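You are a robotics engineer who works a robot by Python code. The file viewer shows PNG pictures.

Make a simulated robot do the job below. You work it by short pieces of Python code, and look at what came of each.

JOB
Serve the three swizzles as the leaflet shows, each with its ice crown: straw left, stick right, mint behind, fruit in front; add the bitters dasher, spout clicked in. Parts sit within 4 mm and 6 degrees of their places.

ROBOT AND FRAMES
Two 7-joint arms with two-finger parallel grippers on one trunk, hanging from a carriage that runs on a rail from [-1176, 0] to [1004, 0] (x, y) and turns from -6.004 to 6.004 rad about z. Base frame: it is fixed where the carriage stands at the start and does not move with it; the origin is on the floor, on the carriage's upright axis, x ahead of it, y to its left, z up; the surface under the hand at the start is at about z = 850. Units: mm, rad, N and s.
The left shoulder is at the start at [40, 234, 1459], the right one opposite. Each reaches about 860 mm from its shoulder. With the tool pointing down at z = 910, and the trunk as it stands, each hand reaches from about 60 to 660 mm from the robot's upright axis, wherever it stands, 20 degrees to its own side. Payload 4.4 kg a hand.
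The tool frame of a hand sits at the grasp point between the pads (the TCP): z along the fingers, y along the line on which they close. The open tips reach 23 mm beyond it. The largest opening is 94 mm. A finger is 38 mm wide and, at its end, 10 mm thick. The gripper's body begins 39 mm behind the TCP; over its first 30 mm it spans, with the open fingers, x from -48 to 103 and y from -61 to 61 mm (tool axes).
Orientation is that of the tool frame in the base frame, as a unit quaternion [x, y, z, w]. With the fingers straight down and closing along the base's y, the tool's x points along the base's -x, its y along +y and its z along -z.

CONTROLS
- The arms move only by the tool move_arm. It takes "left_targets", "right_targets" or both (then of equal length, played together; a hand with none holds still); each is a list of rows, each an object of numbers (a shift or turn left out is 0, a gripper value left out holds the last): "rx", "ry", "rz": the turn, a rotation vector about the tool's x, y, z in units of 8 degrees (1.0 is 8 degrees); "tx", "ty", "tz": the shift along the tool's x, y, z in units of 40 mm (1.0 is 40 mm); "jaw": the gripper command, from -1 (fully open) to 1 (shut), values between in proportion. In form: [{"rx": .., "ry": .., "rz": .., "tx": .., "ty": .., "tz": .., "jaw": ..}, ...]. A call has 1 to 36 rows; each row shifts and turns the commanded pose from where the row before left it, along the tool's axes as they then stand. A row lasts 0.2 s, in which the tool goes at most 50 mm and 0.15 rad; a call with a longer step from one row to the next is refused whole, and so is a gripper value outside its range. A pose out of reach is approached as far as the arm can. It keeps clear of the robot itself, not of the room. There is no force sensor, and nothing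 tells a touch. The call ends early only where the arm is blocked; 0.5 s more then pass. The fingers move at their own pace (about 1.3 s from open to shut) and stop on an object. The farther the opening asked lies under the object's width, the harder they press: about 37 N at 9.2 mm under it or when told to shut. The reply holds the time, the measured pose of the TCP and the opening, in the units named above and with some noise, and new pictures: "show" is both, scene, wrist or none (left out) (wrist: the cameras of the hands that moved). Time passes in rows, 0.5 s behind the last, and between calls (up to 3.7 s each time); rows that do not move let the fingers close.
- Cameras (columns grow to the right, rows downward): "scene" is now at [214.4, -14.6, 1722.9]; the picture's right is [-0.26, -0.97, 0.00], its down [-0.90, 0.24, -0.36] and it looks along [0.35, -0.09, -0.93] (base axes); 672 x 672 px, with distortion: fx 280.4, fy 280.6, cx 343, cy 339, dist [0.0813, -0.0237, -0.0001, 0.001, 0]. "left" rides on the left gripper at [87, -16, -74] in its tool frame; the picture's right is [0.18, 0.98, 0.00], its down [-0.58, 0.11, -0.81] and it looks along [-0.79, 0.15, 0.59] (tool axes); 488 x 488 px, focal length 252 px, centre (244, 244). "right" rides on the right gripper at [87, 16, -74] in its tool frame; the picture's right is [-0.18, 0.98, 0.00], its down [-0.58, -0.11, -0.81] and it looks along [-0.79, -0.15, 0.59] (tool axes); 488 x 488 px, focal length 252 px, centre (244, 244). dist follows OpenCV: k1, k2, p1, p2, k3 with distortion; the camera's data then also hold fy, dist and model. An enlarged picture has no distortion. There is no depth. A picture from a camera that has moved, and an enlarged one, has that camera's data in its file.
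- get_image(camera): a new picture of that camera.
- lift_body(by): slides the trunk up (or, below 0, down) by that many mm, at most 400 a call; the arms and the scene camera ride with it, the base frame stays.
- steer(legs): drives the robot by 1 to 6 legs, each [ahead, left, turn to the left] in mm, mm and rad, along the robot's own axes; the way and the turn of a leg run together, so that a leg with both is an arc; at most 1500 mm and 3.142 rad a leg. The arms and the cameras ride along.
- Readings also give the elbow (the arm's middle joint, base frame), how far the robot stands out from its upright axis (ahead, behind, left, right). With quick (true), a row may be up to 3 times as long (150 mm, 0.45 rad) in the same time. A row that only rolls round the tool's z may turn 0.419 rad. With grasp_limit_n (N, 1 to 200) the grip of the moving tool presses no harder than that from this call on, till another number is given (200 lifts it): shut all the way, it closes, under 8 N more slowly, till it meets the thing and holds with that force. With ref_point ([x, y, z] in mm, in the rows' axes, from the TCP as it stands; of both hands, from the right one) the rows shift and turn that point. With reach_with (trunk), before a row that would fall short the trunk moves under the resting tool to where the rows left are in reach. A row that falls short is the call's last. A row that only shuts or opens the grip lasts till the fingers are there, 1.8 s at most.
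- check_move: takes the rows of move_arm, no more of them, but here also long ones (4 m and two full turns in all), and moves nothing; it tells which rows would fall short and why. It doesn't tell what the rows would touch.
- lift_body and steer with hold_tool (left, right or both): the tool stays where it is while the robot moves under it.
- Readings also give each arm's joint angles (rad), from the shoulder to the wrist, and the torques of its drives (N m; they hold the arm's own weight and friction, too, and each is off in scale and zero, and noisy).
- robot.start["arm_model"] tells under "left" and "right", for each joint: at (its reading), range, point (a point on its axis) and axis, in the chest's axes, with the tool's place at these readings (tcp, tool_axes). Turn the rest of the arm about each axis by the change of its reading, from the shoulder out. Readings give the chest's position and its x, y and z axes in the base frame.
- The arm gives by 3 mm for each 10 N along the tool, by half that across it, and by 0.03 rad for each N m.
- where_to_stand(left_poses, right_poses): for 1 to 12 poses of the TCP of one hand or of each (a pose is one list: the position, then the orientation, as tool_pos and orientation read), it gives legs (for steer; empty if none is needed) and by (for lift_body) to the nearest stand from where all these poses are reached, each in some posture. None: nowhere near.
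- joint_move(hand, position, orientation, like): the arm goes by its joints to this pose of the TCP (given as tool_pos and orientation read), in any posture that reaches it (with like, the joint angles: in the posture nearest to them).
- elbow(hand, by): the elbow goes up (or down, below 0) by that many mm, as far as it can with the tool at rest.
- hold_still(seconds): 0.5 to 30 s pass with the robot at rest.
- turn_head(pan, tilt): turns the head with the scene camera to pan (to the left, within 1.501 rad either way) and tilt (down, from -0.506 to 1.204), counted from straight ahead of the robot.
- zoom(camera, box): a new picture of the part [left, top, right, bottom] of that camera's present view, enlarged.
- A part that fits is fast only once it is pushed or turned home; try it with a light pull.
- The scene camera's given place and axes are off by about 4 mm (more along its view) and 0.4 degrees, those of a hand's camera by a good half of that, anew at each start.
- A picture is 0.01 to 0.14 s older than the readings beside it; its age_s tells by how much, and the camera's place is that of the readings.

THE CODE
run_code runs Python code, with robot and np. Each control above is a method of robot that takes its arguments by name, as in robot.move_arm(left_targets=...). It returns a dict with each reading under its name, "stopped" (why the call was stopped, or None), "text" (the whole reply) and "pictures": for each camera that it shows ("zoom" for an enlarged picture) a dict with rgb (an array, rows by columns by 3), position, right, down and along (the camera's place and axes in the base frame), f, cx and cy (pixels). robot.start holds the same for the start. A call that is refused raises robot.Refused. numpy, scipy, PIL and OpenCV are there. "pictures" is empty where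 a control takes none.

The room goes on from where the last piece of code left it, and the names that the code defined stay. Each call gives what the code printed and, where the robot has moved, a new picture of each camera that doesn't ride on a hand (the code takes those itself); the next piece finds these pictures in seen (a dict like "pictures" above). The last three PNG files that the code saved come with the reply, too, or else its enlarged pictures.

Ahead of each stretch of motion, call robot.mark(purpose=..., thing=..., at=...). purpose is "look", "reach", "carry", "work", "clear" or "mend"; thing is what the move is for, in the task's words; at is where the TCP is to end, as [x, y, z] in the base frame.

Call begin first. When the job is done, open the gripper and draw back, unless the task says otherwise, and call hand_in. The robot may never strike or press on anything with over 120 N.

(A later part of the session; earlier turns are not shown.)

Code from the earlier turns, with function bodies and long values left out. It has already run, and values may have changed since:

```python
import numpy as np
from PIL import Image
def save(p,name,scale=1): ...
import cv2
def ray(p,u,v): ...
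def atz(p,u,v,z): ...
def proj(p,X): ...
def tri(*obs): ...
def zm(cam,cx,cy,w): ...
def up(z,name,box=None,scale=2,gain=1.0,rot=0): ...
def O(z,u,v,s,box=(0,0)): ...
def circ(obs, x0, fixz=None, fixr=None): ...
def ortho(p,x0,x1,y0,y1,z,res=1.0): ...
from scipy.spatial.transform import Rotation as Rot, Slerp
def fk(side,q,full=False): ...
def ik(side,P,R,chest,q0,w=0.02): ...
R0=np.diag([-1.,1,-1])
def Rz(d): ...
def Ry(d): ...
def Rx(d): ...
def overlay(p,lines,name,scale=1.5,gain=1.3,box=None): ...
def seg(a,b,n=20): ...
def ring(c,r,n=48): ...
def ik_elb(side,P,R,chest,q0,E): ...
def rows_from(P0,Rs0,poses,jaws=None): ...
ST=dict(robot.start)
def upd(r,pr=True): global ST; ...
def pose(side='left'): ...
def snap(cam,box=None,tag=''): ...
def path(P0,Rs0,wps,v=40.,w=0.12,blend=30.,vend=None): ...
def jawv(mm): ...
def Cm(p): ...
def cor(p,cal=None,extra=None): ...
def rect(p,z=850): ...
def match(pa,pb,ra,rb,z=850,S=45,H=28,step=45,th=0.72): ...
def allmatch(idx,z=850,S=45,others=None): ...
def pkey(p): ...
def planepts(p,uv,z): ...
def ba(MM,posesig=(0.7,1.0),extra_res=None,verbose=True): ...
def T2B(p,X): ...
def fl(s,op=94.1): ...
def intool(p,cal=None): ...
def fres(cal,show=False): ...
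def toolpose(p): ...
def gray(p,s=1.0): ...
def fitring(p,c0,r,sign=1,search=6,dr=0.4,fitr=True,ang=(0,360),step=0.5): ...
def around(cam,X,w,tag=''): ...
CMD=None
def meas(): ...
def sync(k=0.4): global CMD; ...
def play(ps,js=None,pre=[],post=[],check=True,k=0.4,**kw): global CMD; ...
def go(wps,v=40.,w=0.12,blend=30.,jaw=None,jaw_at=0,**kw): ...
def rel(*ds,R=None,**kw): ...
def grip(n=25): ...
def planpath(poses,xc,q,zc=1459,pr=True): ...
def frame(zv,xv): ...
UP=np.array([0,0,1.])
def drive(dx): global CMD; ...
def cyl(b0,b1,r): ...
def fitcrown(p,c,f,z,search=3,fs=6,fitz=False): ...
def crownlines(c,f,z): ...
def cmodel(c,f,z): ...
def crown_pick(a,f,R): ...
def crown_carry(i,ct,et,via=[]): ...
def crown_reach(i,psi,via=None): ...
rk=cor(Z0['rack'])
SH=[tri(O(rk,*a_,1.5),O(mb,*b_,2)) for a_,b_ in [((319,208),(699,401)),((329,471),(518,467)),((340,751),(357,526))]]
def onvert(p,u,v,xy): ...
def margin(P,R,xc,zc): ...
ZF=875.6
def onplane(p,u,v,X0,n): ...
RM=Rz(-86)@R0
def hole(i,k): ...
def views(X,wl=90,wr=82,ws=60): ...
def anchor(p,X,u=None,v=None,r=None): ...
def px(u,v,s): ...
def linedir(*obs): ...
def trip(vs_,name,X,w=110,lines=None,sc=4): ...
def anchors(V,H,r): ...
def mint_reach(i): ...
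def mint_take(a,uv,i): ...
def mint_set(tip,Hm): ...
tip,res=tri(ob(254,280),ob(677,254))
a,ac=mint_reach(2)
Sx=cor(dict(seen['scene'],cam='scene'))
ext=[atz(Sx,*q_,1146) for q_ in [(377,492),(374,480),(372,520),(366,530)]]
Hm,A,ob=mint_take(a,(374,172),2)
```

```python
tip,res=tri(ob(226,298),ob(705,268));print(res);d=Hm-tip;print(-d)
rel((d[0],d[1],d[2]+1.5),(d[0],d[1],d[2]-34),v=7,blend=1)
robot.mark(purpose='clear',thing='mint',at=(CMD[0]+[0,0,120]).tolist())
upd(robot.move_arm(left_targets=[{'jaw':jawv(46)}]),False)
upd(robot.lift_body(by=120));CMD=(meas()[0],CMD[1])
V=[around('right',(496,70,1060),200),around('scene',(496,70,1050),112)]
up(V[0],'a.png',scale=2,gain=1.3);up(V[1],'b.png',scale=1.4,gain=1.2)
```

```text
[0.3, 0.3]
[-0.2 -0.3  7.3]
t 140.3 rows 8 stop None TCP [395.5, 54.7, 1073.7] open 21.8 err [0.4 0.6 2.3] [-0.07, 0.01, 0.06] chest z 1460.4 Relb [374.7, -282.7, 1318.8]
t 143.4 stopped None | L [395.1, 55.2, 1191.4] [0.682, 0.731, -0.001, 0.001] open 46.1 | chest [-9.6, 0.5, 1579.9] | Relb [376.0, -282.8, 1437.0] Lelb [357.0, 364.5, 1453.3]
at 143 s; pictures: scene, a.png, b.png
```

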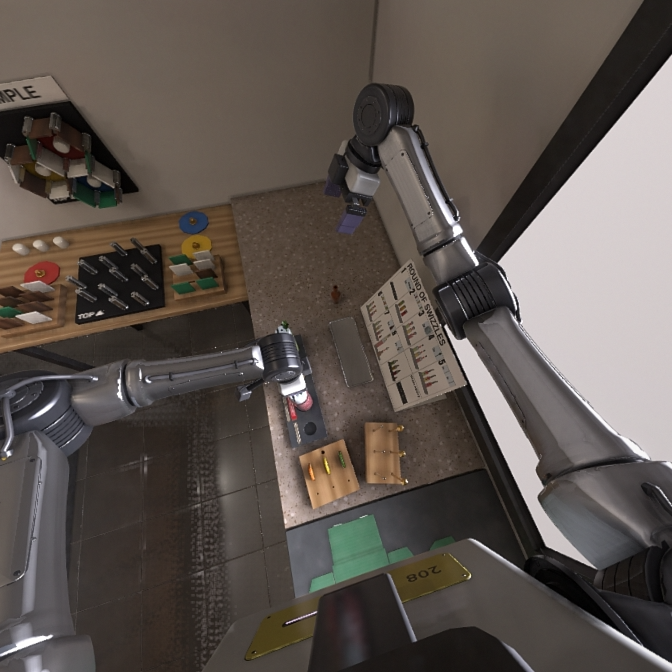

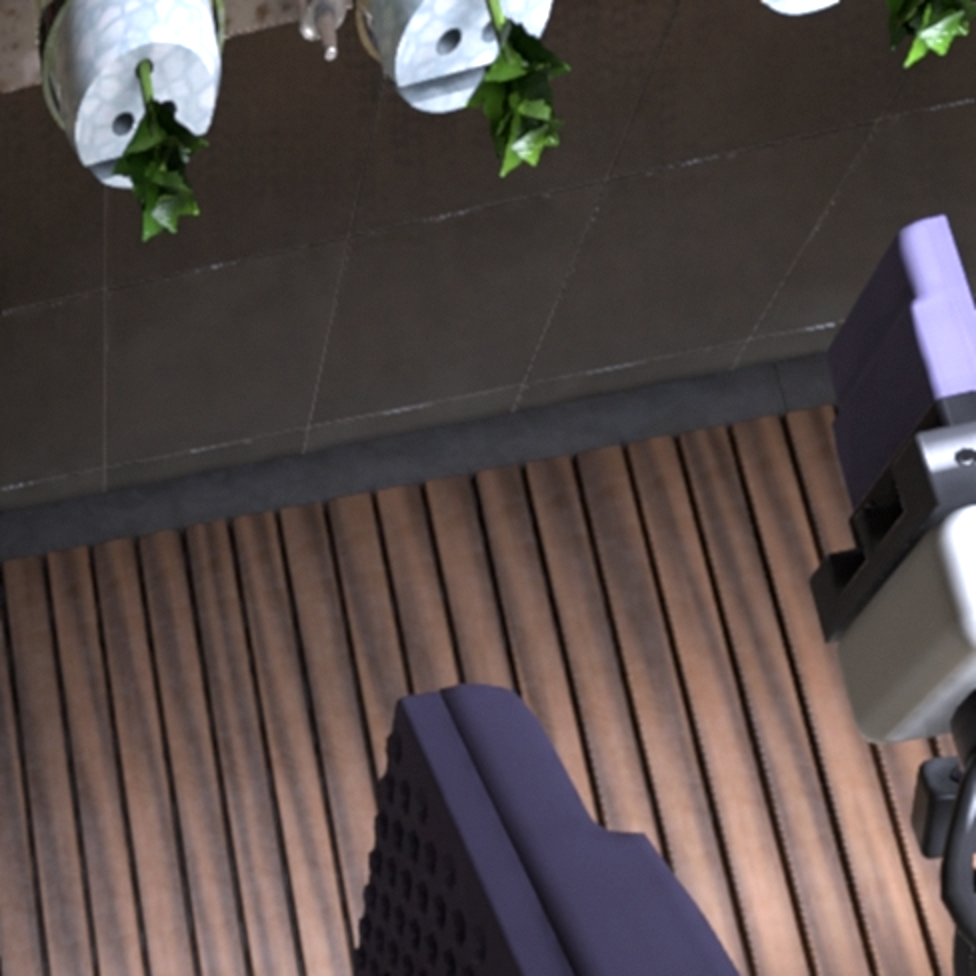

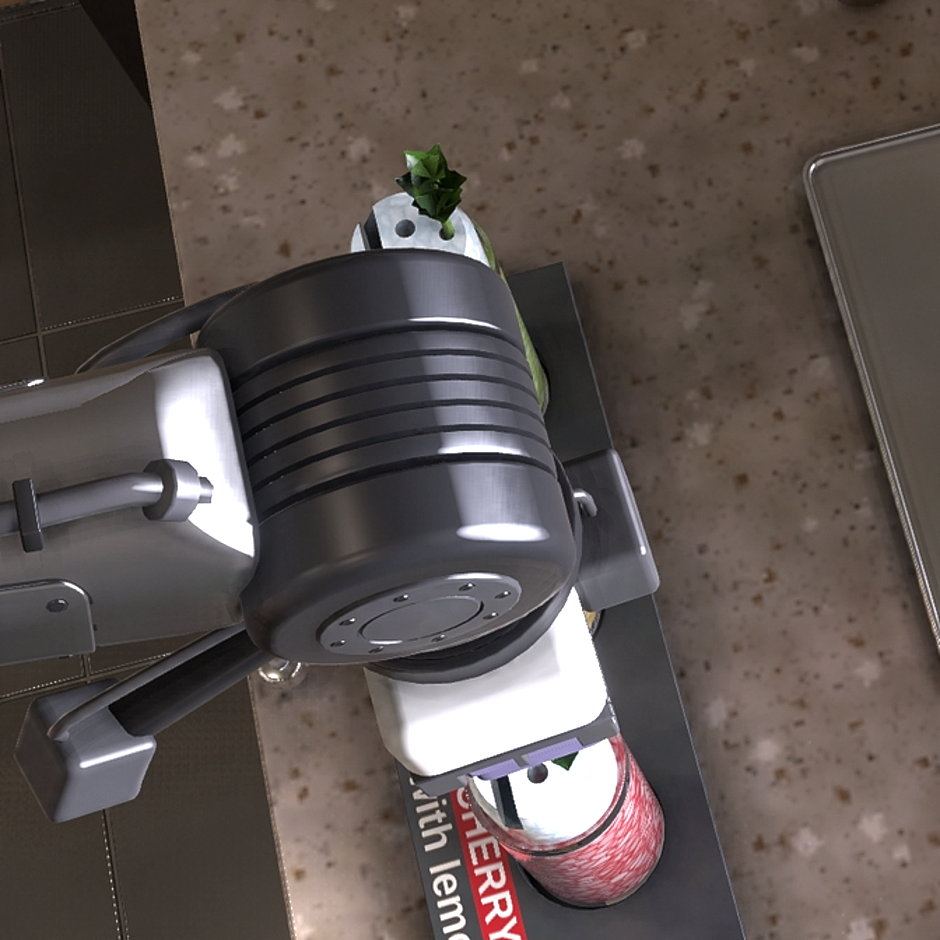

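```python
RS=Rz(-106)@R0
STOP=[np.array([240.9,-133.6,1074.3]),np.array([183.3,-117.4,1074.3]),atz(*O(rk,483,832,1.5),1074.3)];print(STOP)
def straw_tcp(top,R=RS): return top-R@np.array([-12,0,11.])
Pt=straw_tcp(STOP[0])
robot.mark(purpose='reach',thing='straw',at=Pt.tolist())
ps=path(*CMD,[(Pt+[0,0,75],RS),(Pt+[0,0,27],RS)],v=38,blend=30);js=[jawv(26)]+[None]*(len(ps)-1)
n=len(ps);wts=np.sin(np.linspace(0,np.pi,n+2)[1:-1]);wts/=wts.sum()
rrows=[{'ry':float(13/8*w_)} for w_ in wts]
print(robot.check_move(right_targets=rrows)['text'])
play(ps,js,right_targets=rrows);print(ST['stands out'],ST['right_tool_pos'],ST['left_elbow'])
a=snap('left',(170,0,330,300) if False else None,'st');ac=cor(a)
V=around('left',STOP[0],90);V2=around('left',SH[0][0],82);V3=around('scene',STOP[0],60)
i1=overlay(cor(V),[ring(STOP[0],3),seg(SH[0][0],STOP[0])],None,scale=1.4);i2=overlay(cor(V2),[ring(SH[0][0],3.8),seg(SH[0][0],STOP[0])],None,scale=1.4)
Image.fromarray(np.hstack([i1,i2])).save('a.png')
up(around('right',(496,70,1060),220),'b.png',scale=1.5,gain=1.3)
```

```text
[array([ 240.9, -133.6, 1074.3]), array([ 183.3, -117.4, 1074.3]), array([ 125.8, -101.1, 1074.3])]
every row is in reach
t 146.2 rows 10 stop None TCP [245.9, -123.6, 1112.1] open 28.7 err [ 1.  -1.5 -0.5] [0.01, -0.12, 0.24] chest z 1579.4 Relb [379.7, -274.0, 1453.6]
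[741.0, 94.0, 296.0, 353.0] [669.4, -138.2, 1409.2] [336.5, 178.4, 1368.7]
at 146 s; pictures: scene, a.png, b.png
```

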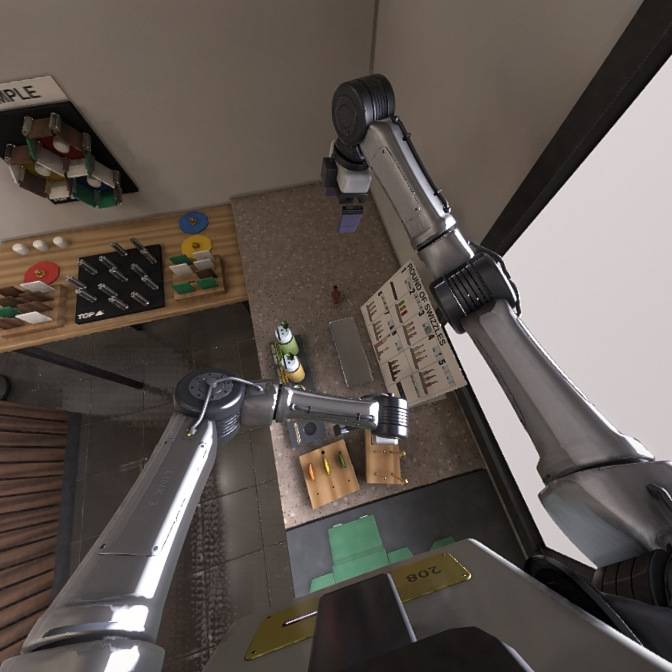

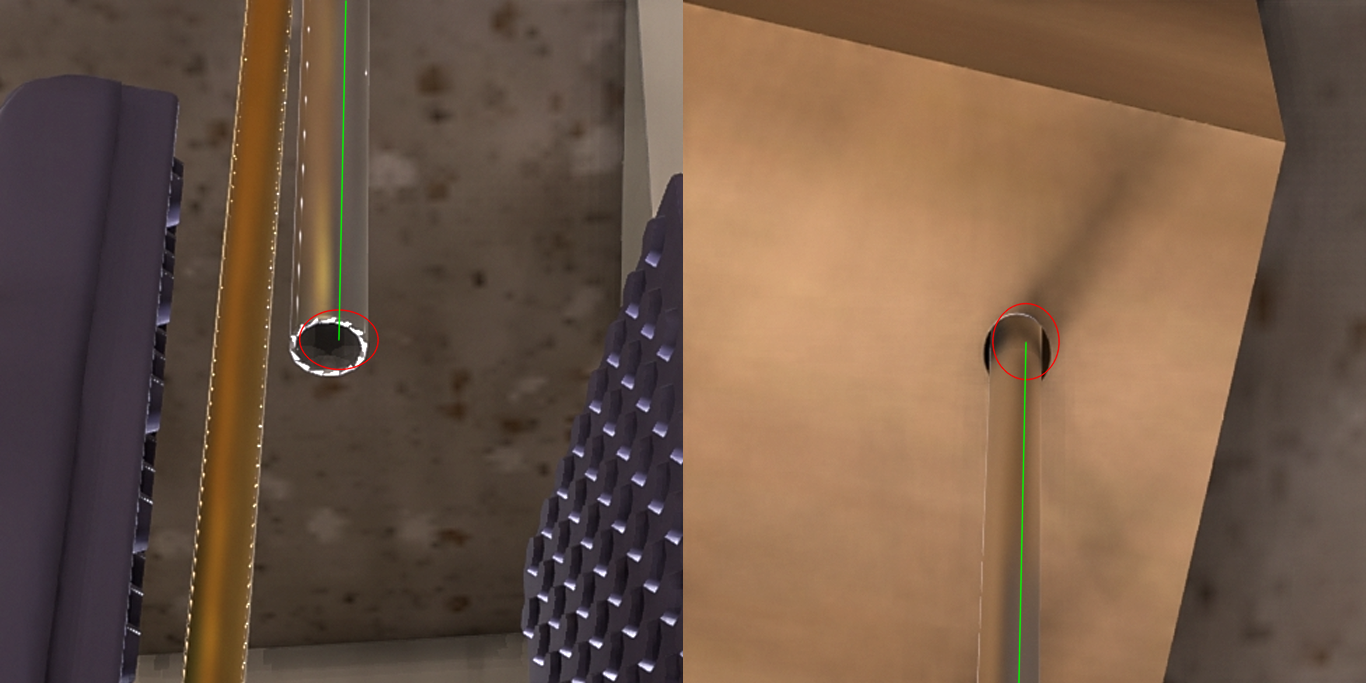

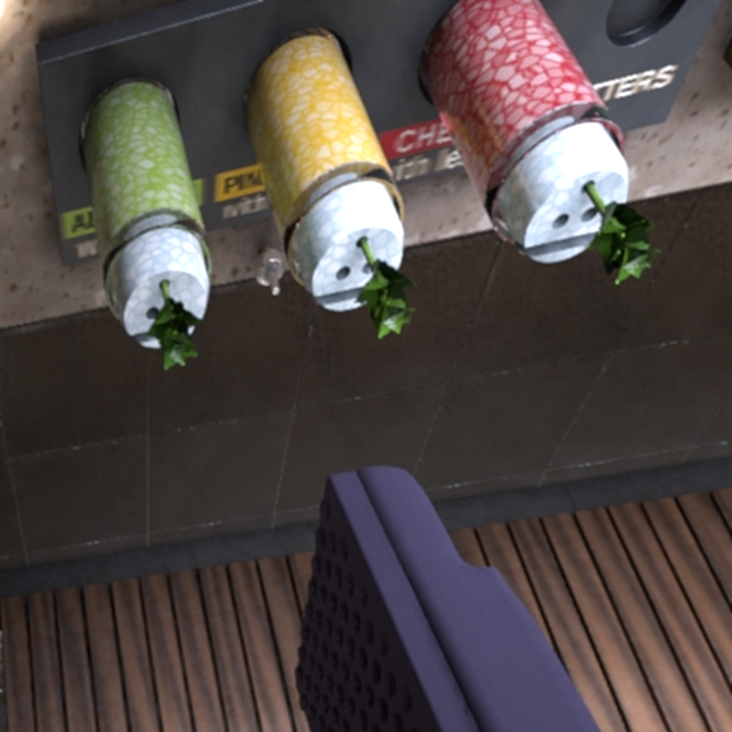

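```python
def straw_take(V,uv,s,i,k=None):
    Vc=cor(V);Pa,Ra_=toolpose(V);dzn=Pa[2]-CMD[0][2]
    top=atz(*O(Vc,*uv,s),1074.3+dzn*.6);d=straw_tcp(top,CMD[1])-Pa;print('top',top,'d',d)
    rel((d[0],d[1],-6),d,v=12,blend=4);grip(15)
    g_=around('left',CMD[0]-[0,0,20],110);up(g_,'b.png',scale=1.3,gain=1.3)
    return top+(CMD[0]-(Pa+d))
top=straw_take(V,(329,346),1.4,0)
P,R=CMD;ax=(top-SH[0][0]);ax=R.T@(ax/np.linalg.norm(ax));ax[1]=0;print('axis in tool',ax*1000)
tt=R.T@(top-P);tt[1]=0;tip_t=tt-ax*222;print(tt,tip_t)
def upright(R,ax):
    a_=R@ax;w=np.cross(a_,UP);return Rot.from_rotvec(w/np.linalg.norm(w)*np.arcsin(np.linalg.norm(w))).as_matrix()@R
Ru=upright(R,ax);Hs=hole(0,'straw');Pt=Hs+[0,0,14]-Ru@tip_t;print(Pt)
wps=[(P+[0,0,85],R),((340,-70,1260),Ru),(Pt+[0,-30,60],Ru),(Pt+[0,0,60],Ru),(Pt,Ru)]
print(robot.check_move(left_targets=rows_from(*CMD,path(*CMD,wps)))['text'])
```

```text
top [ 240.1 -134.5 1074. ] d [ -1.1   0.6 -26.6]
t 147.7 rows 5 stop None TCP [243.2, -121.6, 1085.8] open 26.4 err [-0.4  0.8 -0.2] [0.07, -0.16, 0.27] chest z 1579.5 Relb [379.7, -274.0, 1453.6]
grip: opening 4.7
axis in tool [ -26.2    0.  -999.6]
[-12.   0.  11.] [ -6.2   0.  232.9]
[ 604.9   87.2 1282. ]
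every row is in reach
at 150 s; pictures: scene, b.png
```

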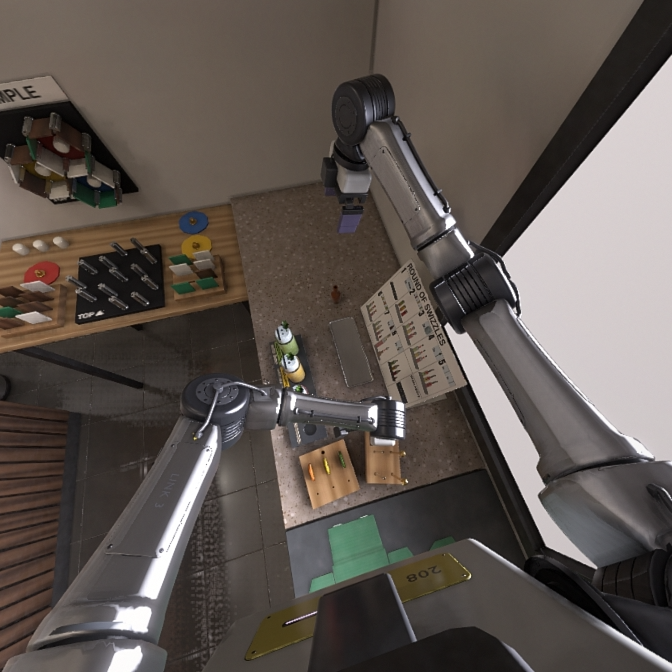

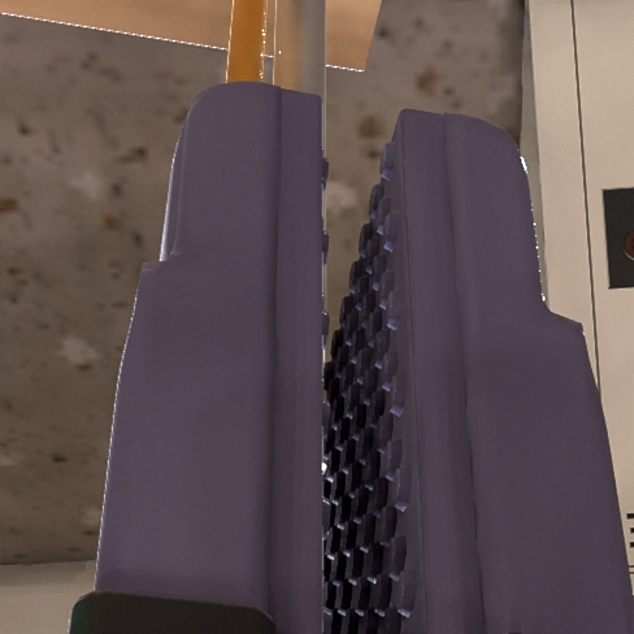

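```python
robot.mark(purpose='carry',thing='straw',at=[Pt[0],Pt[1],1103])
go([(P+[0,0,85],R),((340,-80,1260),Ru),(Pt+[-25,-75,68],Ru),(Pt+[0,0,68],Ru),(Pt,Ru)],v=38,blend=25)
A=anchors(views(Hs+[0,0,10],82,82,70),Hs,3.74);ob=trip(A,'a.png',Hs+[0,0,7],w=200,sc=2.5,lines=[ring(Hs,3.74),seg(Hs,Hs+[0,0,30])])
```

```text
t 154.1 rows 19 stop None TCP [605.1, 86.8, 1283.6] open 4.7 err [-0.2 -0.1  1.4] [-0.1, -0.16, 0.13] chest z 1581.9 Relb [382.5, -275.9, 1454.2]
at 154 s; pictures: scene, a.png
```

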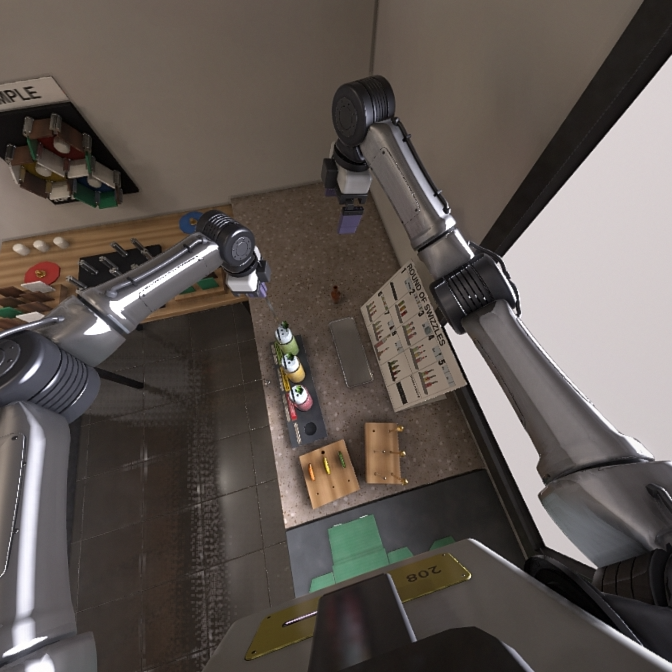

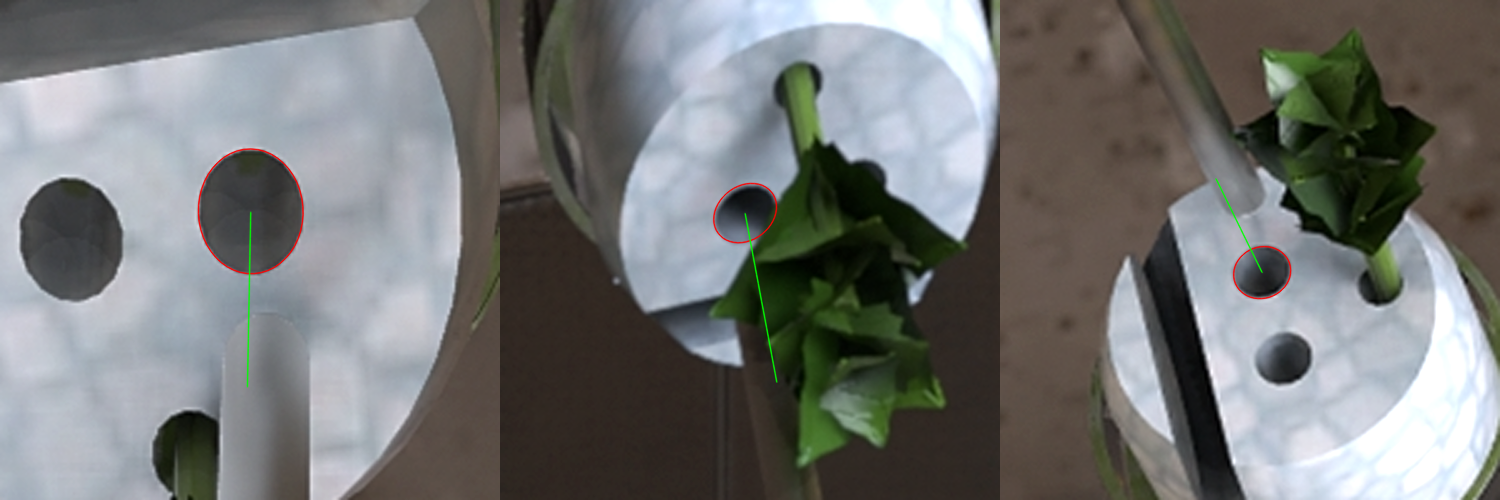

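```python
def ob_(ob,u,v): return ob(u,v)
tip,res=tri(ob(266,362),ob(1243,195));print(tip-Hs,res)
Pa,Ra_=toolpose(A[0]);print('len',np.linalg.norm(tip-(CMD[0]+CMD[1]@tt)))
vs2=around('scene',Hs+[0,0,120],112);vr2=around('right',Hs+[0,0,110],200)
q1=anchor(vs2,Hs,r=3.74);q2=dict(cor(vr2));q2['position']=A[1]['position']
L_=[seg(tip,tip+[0,0,210])]
i1=overlay(q1,L_,None,scale=1.45,gain=1.3);i2=overlay(q2,L_,None,scale=2,gain=1.6)
Image.fromarray(np.hstack([i1[:970],i2[:970]])).save('a.png')
```

```text
[ 1.1 -1.9 21.1] [0.1, 0.1]
len 215.44301679027038
at 154 s; pictures: a.png
```

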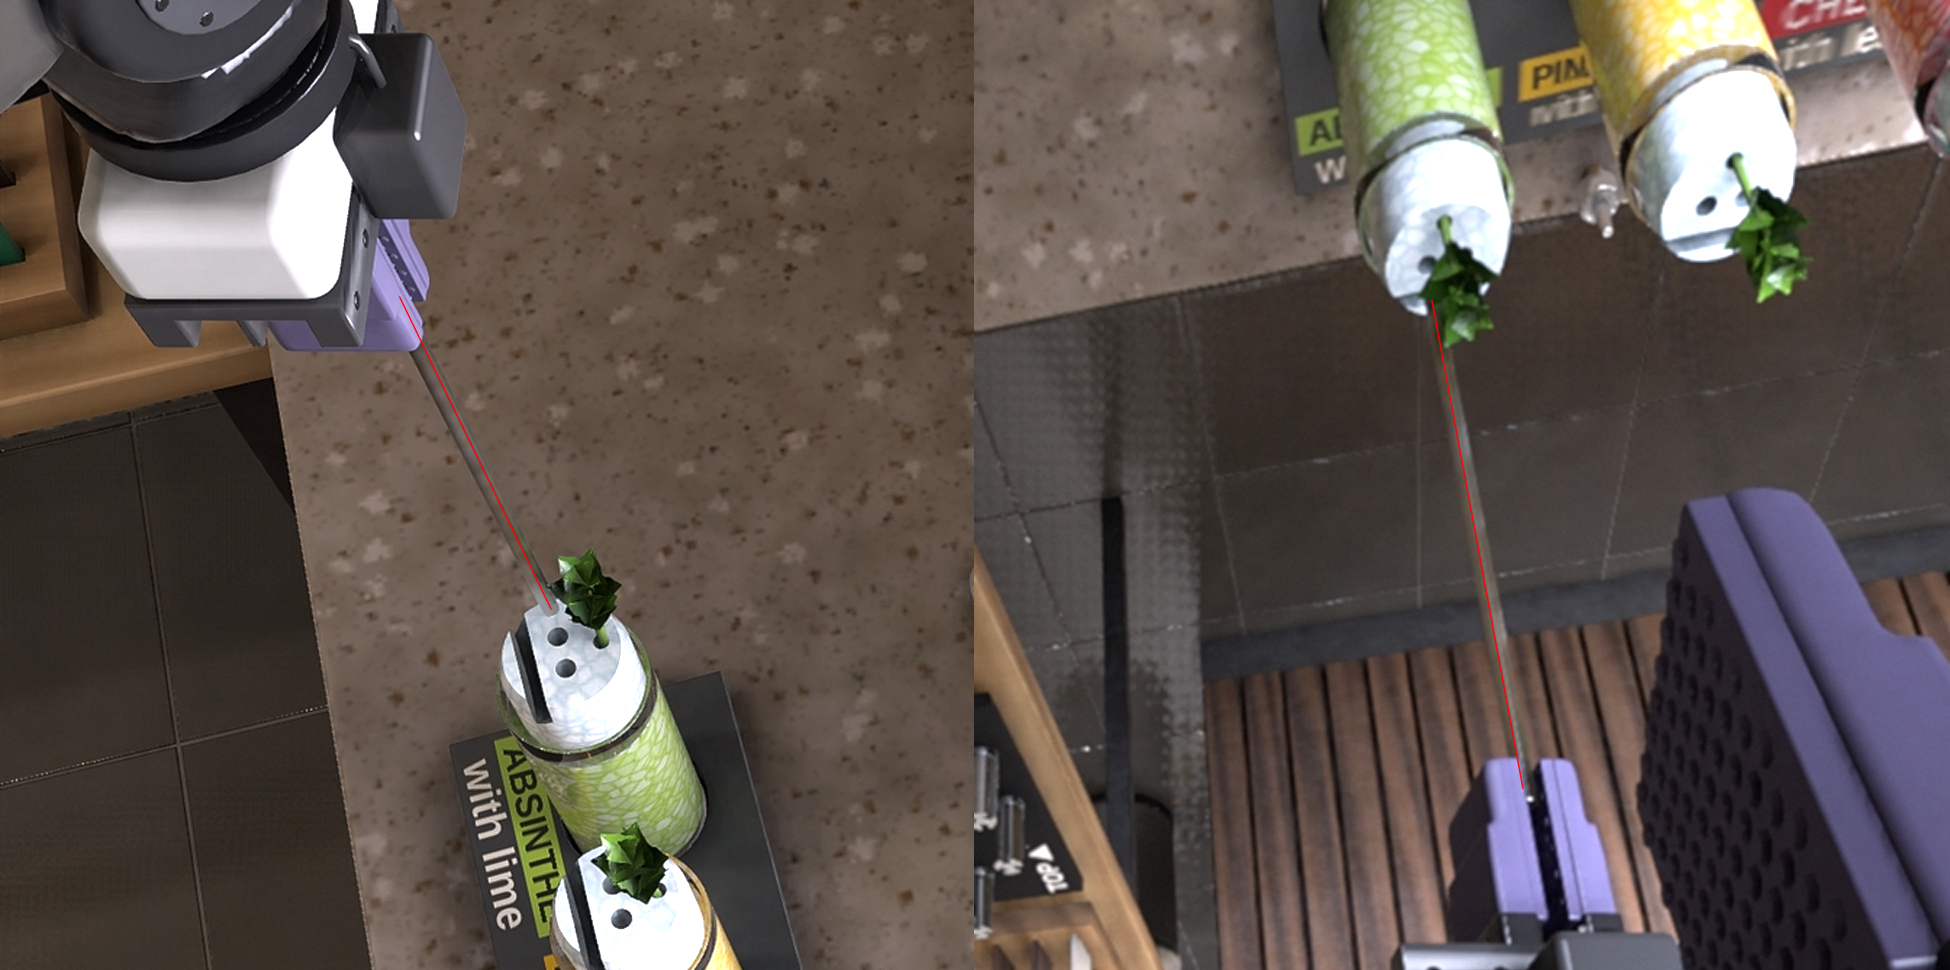

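```python
print('top-tip',CMD[0]+CMD[1]@tt-tip, linedir((q1,px(548,597,1.45),px(418,355,1.45)),(q2,px(1444-974,370,2),px(1522-974,755,2)))*215)
d=Hs-tip
rel((d[0],d[1],-6),(d[0],d[1],d[2]+3),v=7,blend=2)
A=anchors(views(Hs+[0,0,10],82,82,70),Hs,3.74);ob=trip(A,'a.png',Hs+[0,0,3],w=120,sc=4,lines=[ring(Hs,3.74),ring(Hs+[0,0,3],3)])
```

```text
top-tip [ -1.2   1.9 215.4] [ -2.9   3.6 214.9]
t 155.4 rows 5 stop None TCP [604.7, 89.7, 1264.9] open 4.7 err [0.8 0.5 0.9] [-0.08, -0.19, 0.04] chest z 1581.9 Relb [382.5, -275.9, 1454.2]
weak hole fit right 0.41
at 155 s; pictures: scene, a.png
```

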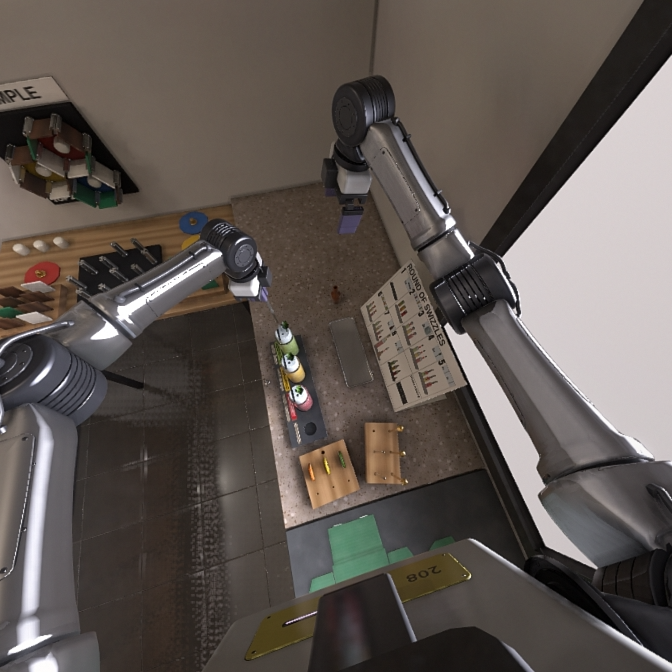

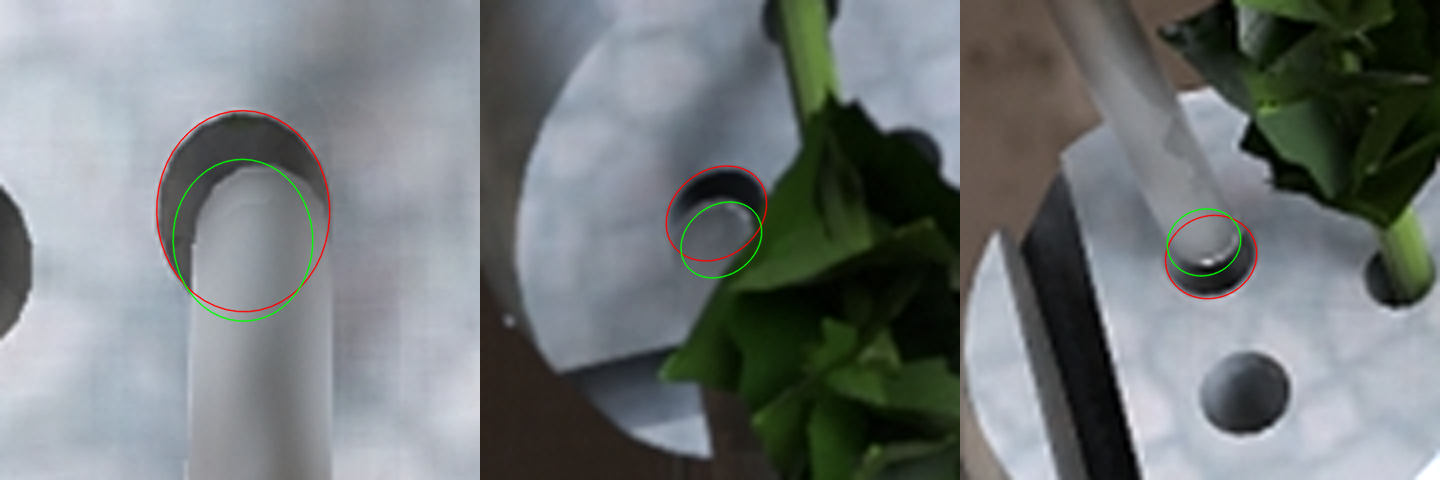

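```python
tip,res=tri(ob(263,244),ob(1205,238));print(tip-Hs,res);d=Hs-tip
P,R=CMD
play([(P+[d[0],d[1],-1],R),(P+[d[0],d[1],-2],R),(P+[d[0],d[1],d[2]-1],R),(P+[d[0],d[1],d[2]-5],R),(P+[d[0],d[1],d[2]-12],R)],k=0.1)
V=views(Hs+[0,0,10],82,82,70);ob=trip(V,'a.png',Hs+[0,0,3],w=120,sc=4)
```

```text
[ 0.7 -0.3  2.4] [0.2, 0.2]
t 156.9 rows 5 stop None TCP [604.2, 89.7, 1250.4] open 4.7 err [ 0.3 -0.2  0.5] [-0.04, -0.12, -0.0] chest z 1580.7 Relb [382.5, -275.9, 1454.2]
at 157 s; pictures: scene, a.png
```

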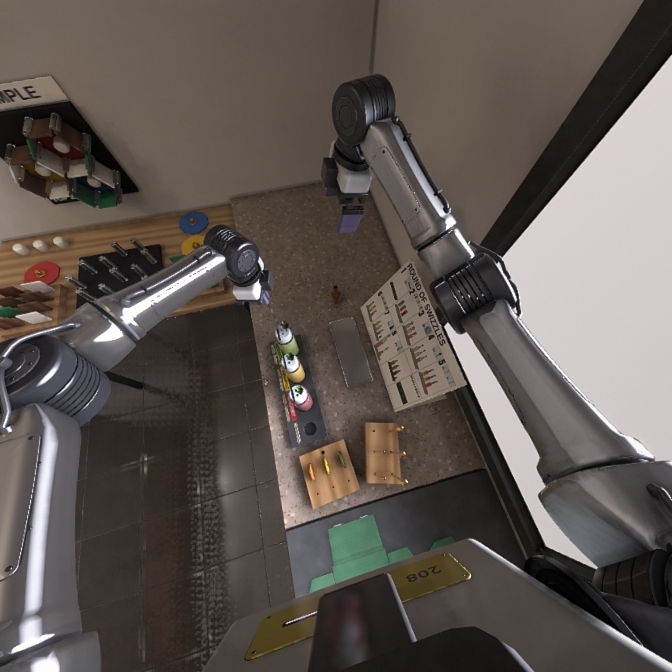

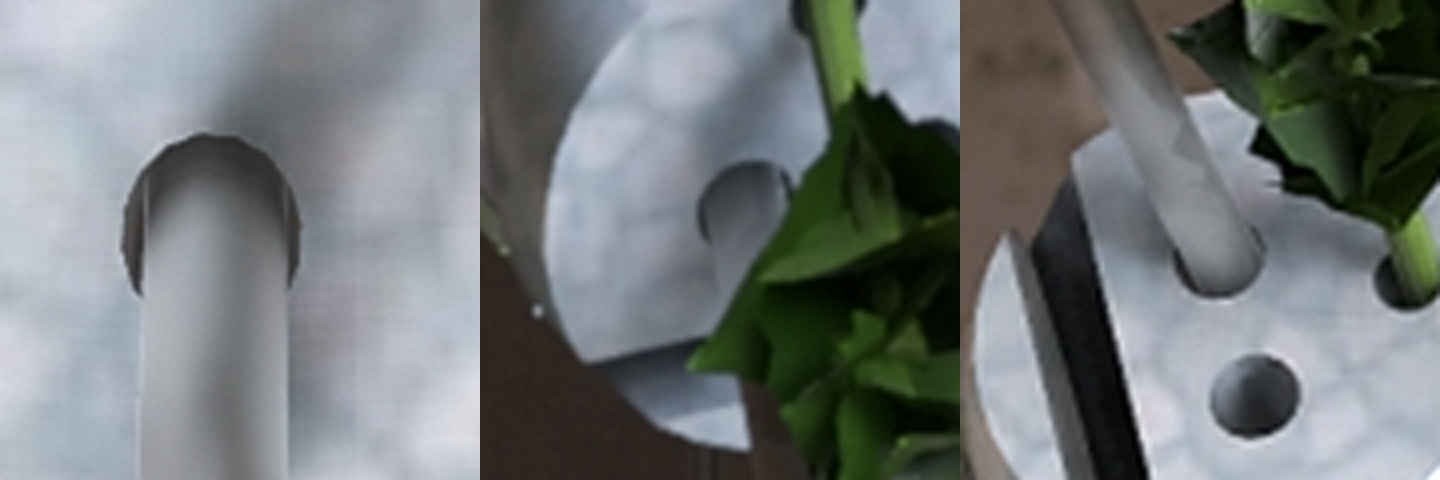

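```python
dz=1118-CMD[0][2]
rel((1.0,-1.4,dz),v=16,k=0.3)
vl=around('left',Hs+[0,0,40],150);vr=around('right',Hs+[0,0,40],90);vs=around('scene',Hs+[0,0,40],70)
Image.fromarray(np.hstack([cv2.resize(p['rgb'],(600,600),interpolation=cv2.INTER_CUBIC) for p in (vl,vr,vs)])).point(lambda v:min(255,int(v*1.3))).save('a.png')
```

```text
t 159.5 rows 11 stop None TCP [603.9, 87.7, 1117.8] open 4.7 err [-0.6 -0.6 -0. ] [-0.0, -0.0, -0.02] chest z 1580.2 Relb [381.9, -276.5, 1450.6]
at 159 s; pictures: scene, a.png
```

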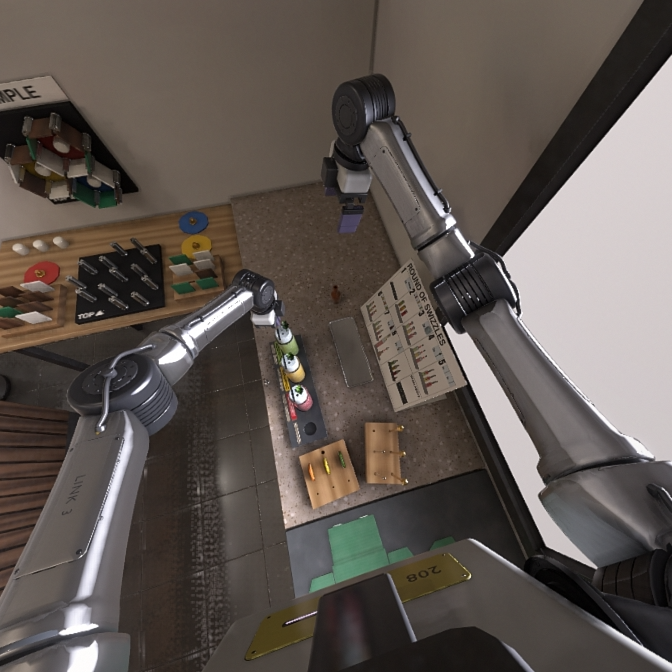

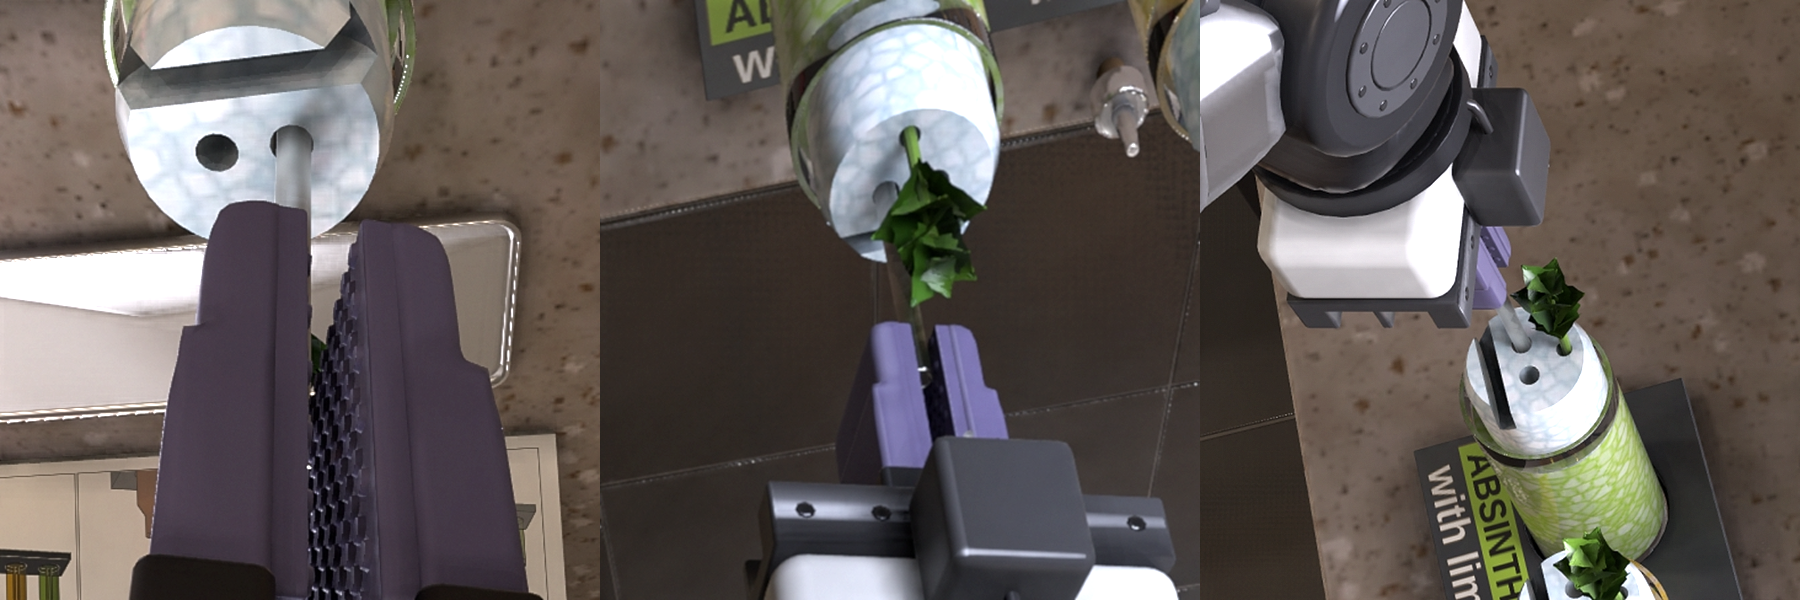

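```python
def release(thing,mm):
    robot.mark(purpose='clear',thing=thing,at=(CMD[0]+[0,0,50]).tolist())
    upd(robot.move_arm(left_targets=[{'jaw':jawv(mm)}]),False)
release('straw',26)
def straw_reach(j):
    P,R=CMD;Pt=straw_tcp(STOP[j])
    robot.mark(purpose='reach',thing='straw',at=Pt.tolist())
    go([((P[0],P[1],1165),R),(Pt+[20,15,80],RS),(Pt+[0,0,60],RS),(Pt+[0,0,27],RS)],v=42,blend=25)
    V=around('left',STOP[j],90);V2=around('left',SH[j][0],82)
    i1=overlay(cor(V),[ring(STOP[j],3),seg(SH[j][0],STOP[j])],None,scale=1.4);i2=overlay(cor(V2),[ring(SH[j][0],3.8),seg(SH[j][0],STOP[j])],None,scale=1.4)
    Image.fromarray(np.hstack([i1,i2])).save('a.png');return V,V2
V,V2=straw_reach(1)
vr=around('right',Hs+[0,0,30],82);vs=around('scene',Hs+[0,0,30],50)
Image.fromarray(np.hstack([cv2.resize(p['rgb'],(732,732),interpolation=cv2.INTER_CUBIC) for p in (vr,vs)])).point(lambda v:min(255,int(v*1.4))).save('b.png')
```

```text
t 163.8 rows 15 stop None TCP [186.9, -105.3, 1113.8] open 25.7 err [-0.3  0.7  1.2] [-0.33, 0.29, -0.04] chest z 1580.3 Relb [380.6, -275.6, 1455.3]
at 164 s; pictures: scene, a.png, b.png
```

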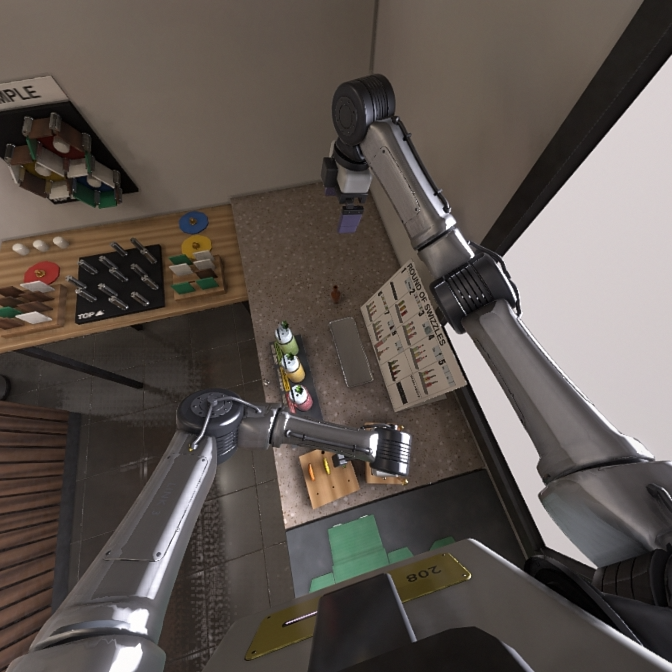

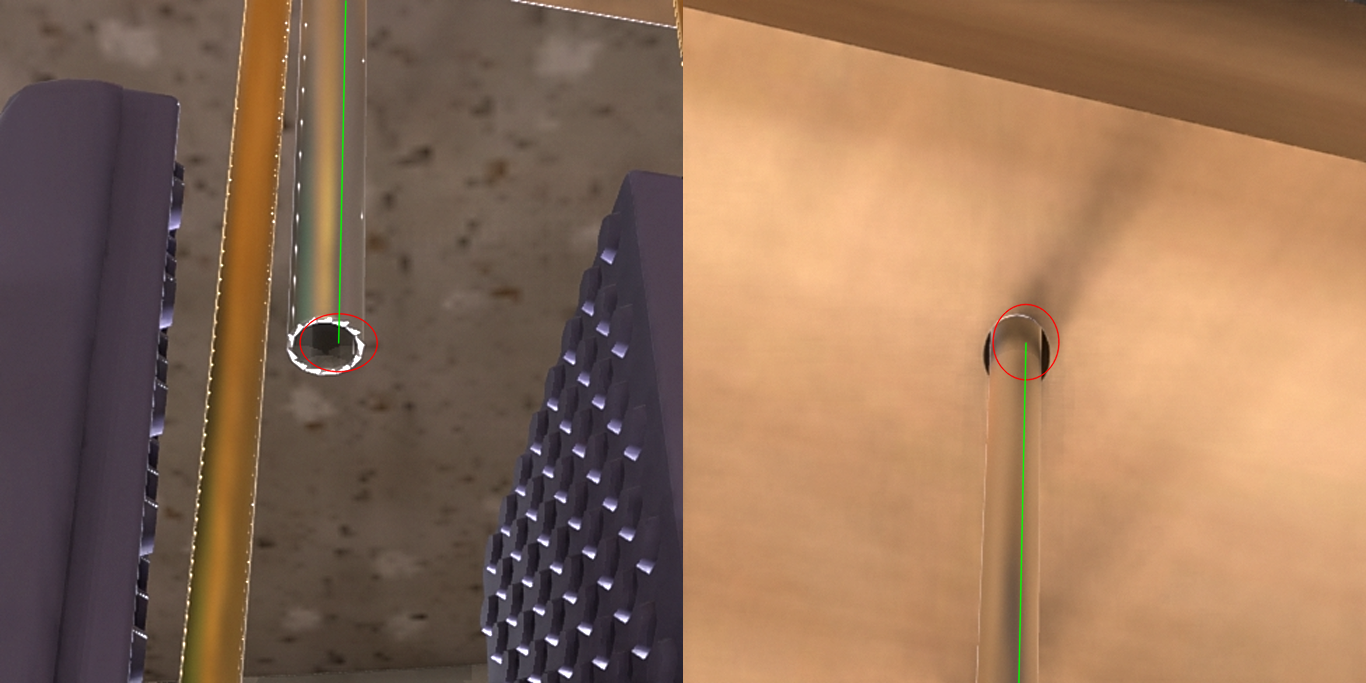

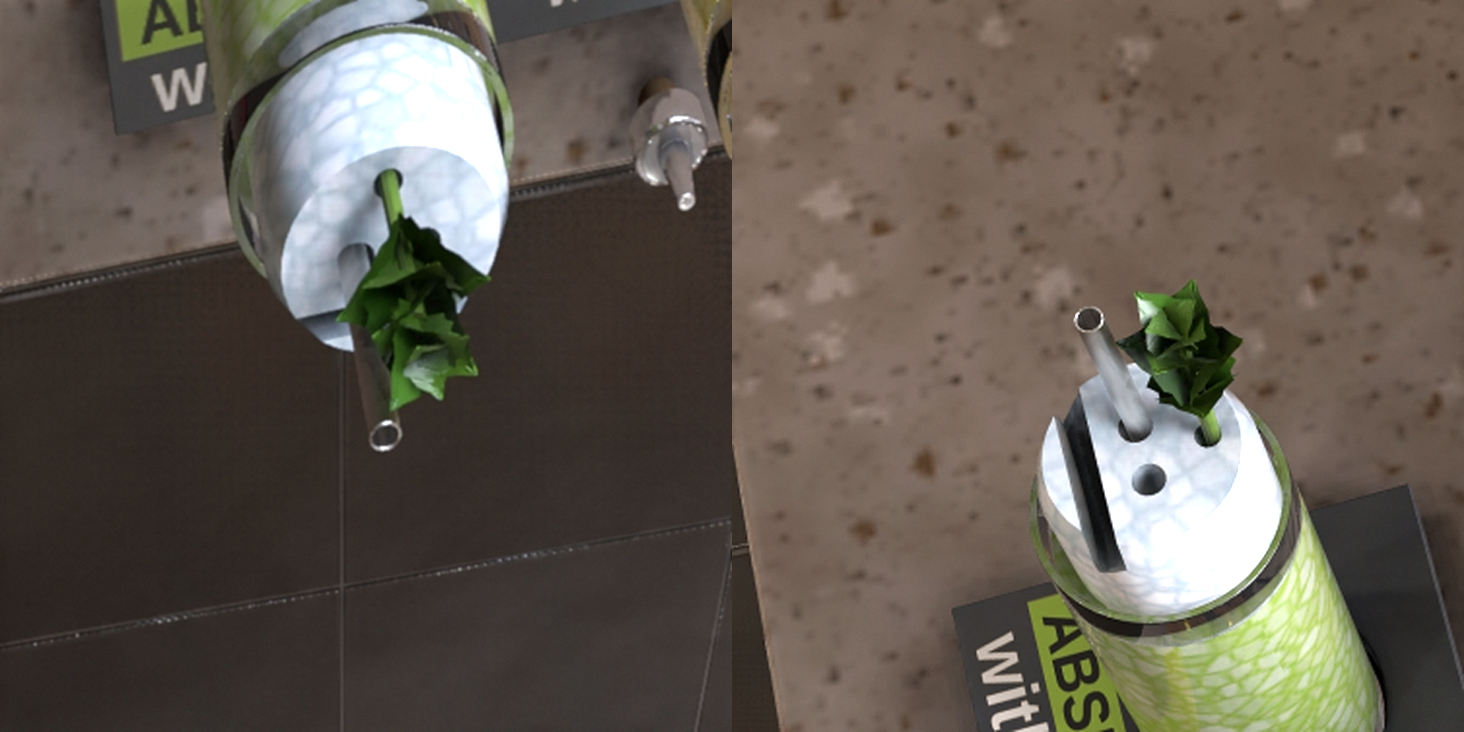

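```python
Hm0=hole(0,'mint')
e1=anchor(vr,Hm0,*px(388,183,1.5));e2=anchor(vs,Hm0,*px(1207-732,435,732/672))
print('straw 1 top',tri(O(e1,385,435,1.5),O(e2,1089-732,319,732/672)),Hs)
def straw_carry(V,V2,uvt,uvh,i):
    Vc=cor(V);t0=atz(*O(Vc,*uvt,1.4),1074.3);h0=atz(*O(cor(V2),*uvh,1.4),909.1);axw=(t0-h0)/np.linalg.norm(t0-h0)
    top=straw_take(V,uvt,1.4,i);P,R=CMD;Rm=meas()[1];ax=Rm.T@axw;ax[1]=0;print('axis in tool',ax*1000)
    tt=np.array([-12,0,11.]);tip_t=tt-ax*215.5;Ru=upright(RS,ax);Hs=hole(i,'straw');Pt=Hs+[0,0,7]-Ru@tip_t
    robot.mark(purpose='carry',thing='straw',at=[Pt[0],Pt[1],1118])
    go([(P+[0,0,80],R),((max(P[0]+90,290),-75,1260),Ru),(Pt+[-20,-75,72],Ru),(Pt+[0,0,72],Ru),(Pt,Ru)],v=38,blend=25)
    return Hs,tt
def hover_view(Hs,h=7,w=130,r=3.74,rr=3):
    A=anchors(views(Hs+[0,0,10],82,82,70),Hs,r);return A,trip(A,'a.png',Hs+[0,0,h*.6],w=w,sc=480/w,lines=[ring(Hs,r),ring(Hs+[0,0,h],rr)])
Hs,tt=straw_carry(V,V2,(326,346),(334,352),1);A,ob=hover_view(Hs,w=160)
```

```text
straw 1 top (array([ 602.7,   74.1, 1087.3]), [0.0, 0.0]) [ 601.6   75.4 1035.3]
top [ 182.3 -117.4 1074.6] d [ -0.   -0.8 -27.7]
t 165.1 rows 5 stop None TCP [186.8, -108.4, 1085.1] open 25.7 err [-0.  -1.1  0.9] [-0.21, 0.18, -0.05] chest z 1580.3 Relb [380.6, -275.6, 1455.3]
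grip: opening 4.9
axis in tool [ -32.2    0.  -999.5]
t 171.5 rows 18 stop None TCP [507.4, 86.4, 1268.8] open 4.9 err [-0.2  0.2  0.6] [0.23, -0.31, 0.04] chest z 1580.7 Relb [383.1, -275.5, 1455.3]
at 171 s; pictures: scene, b.png, a.png
```

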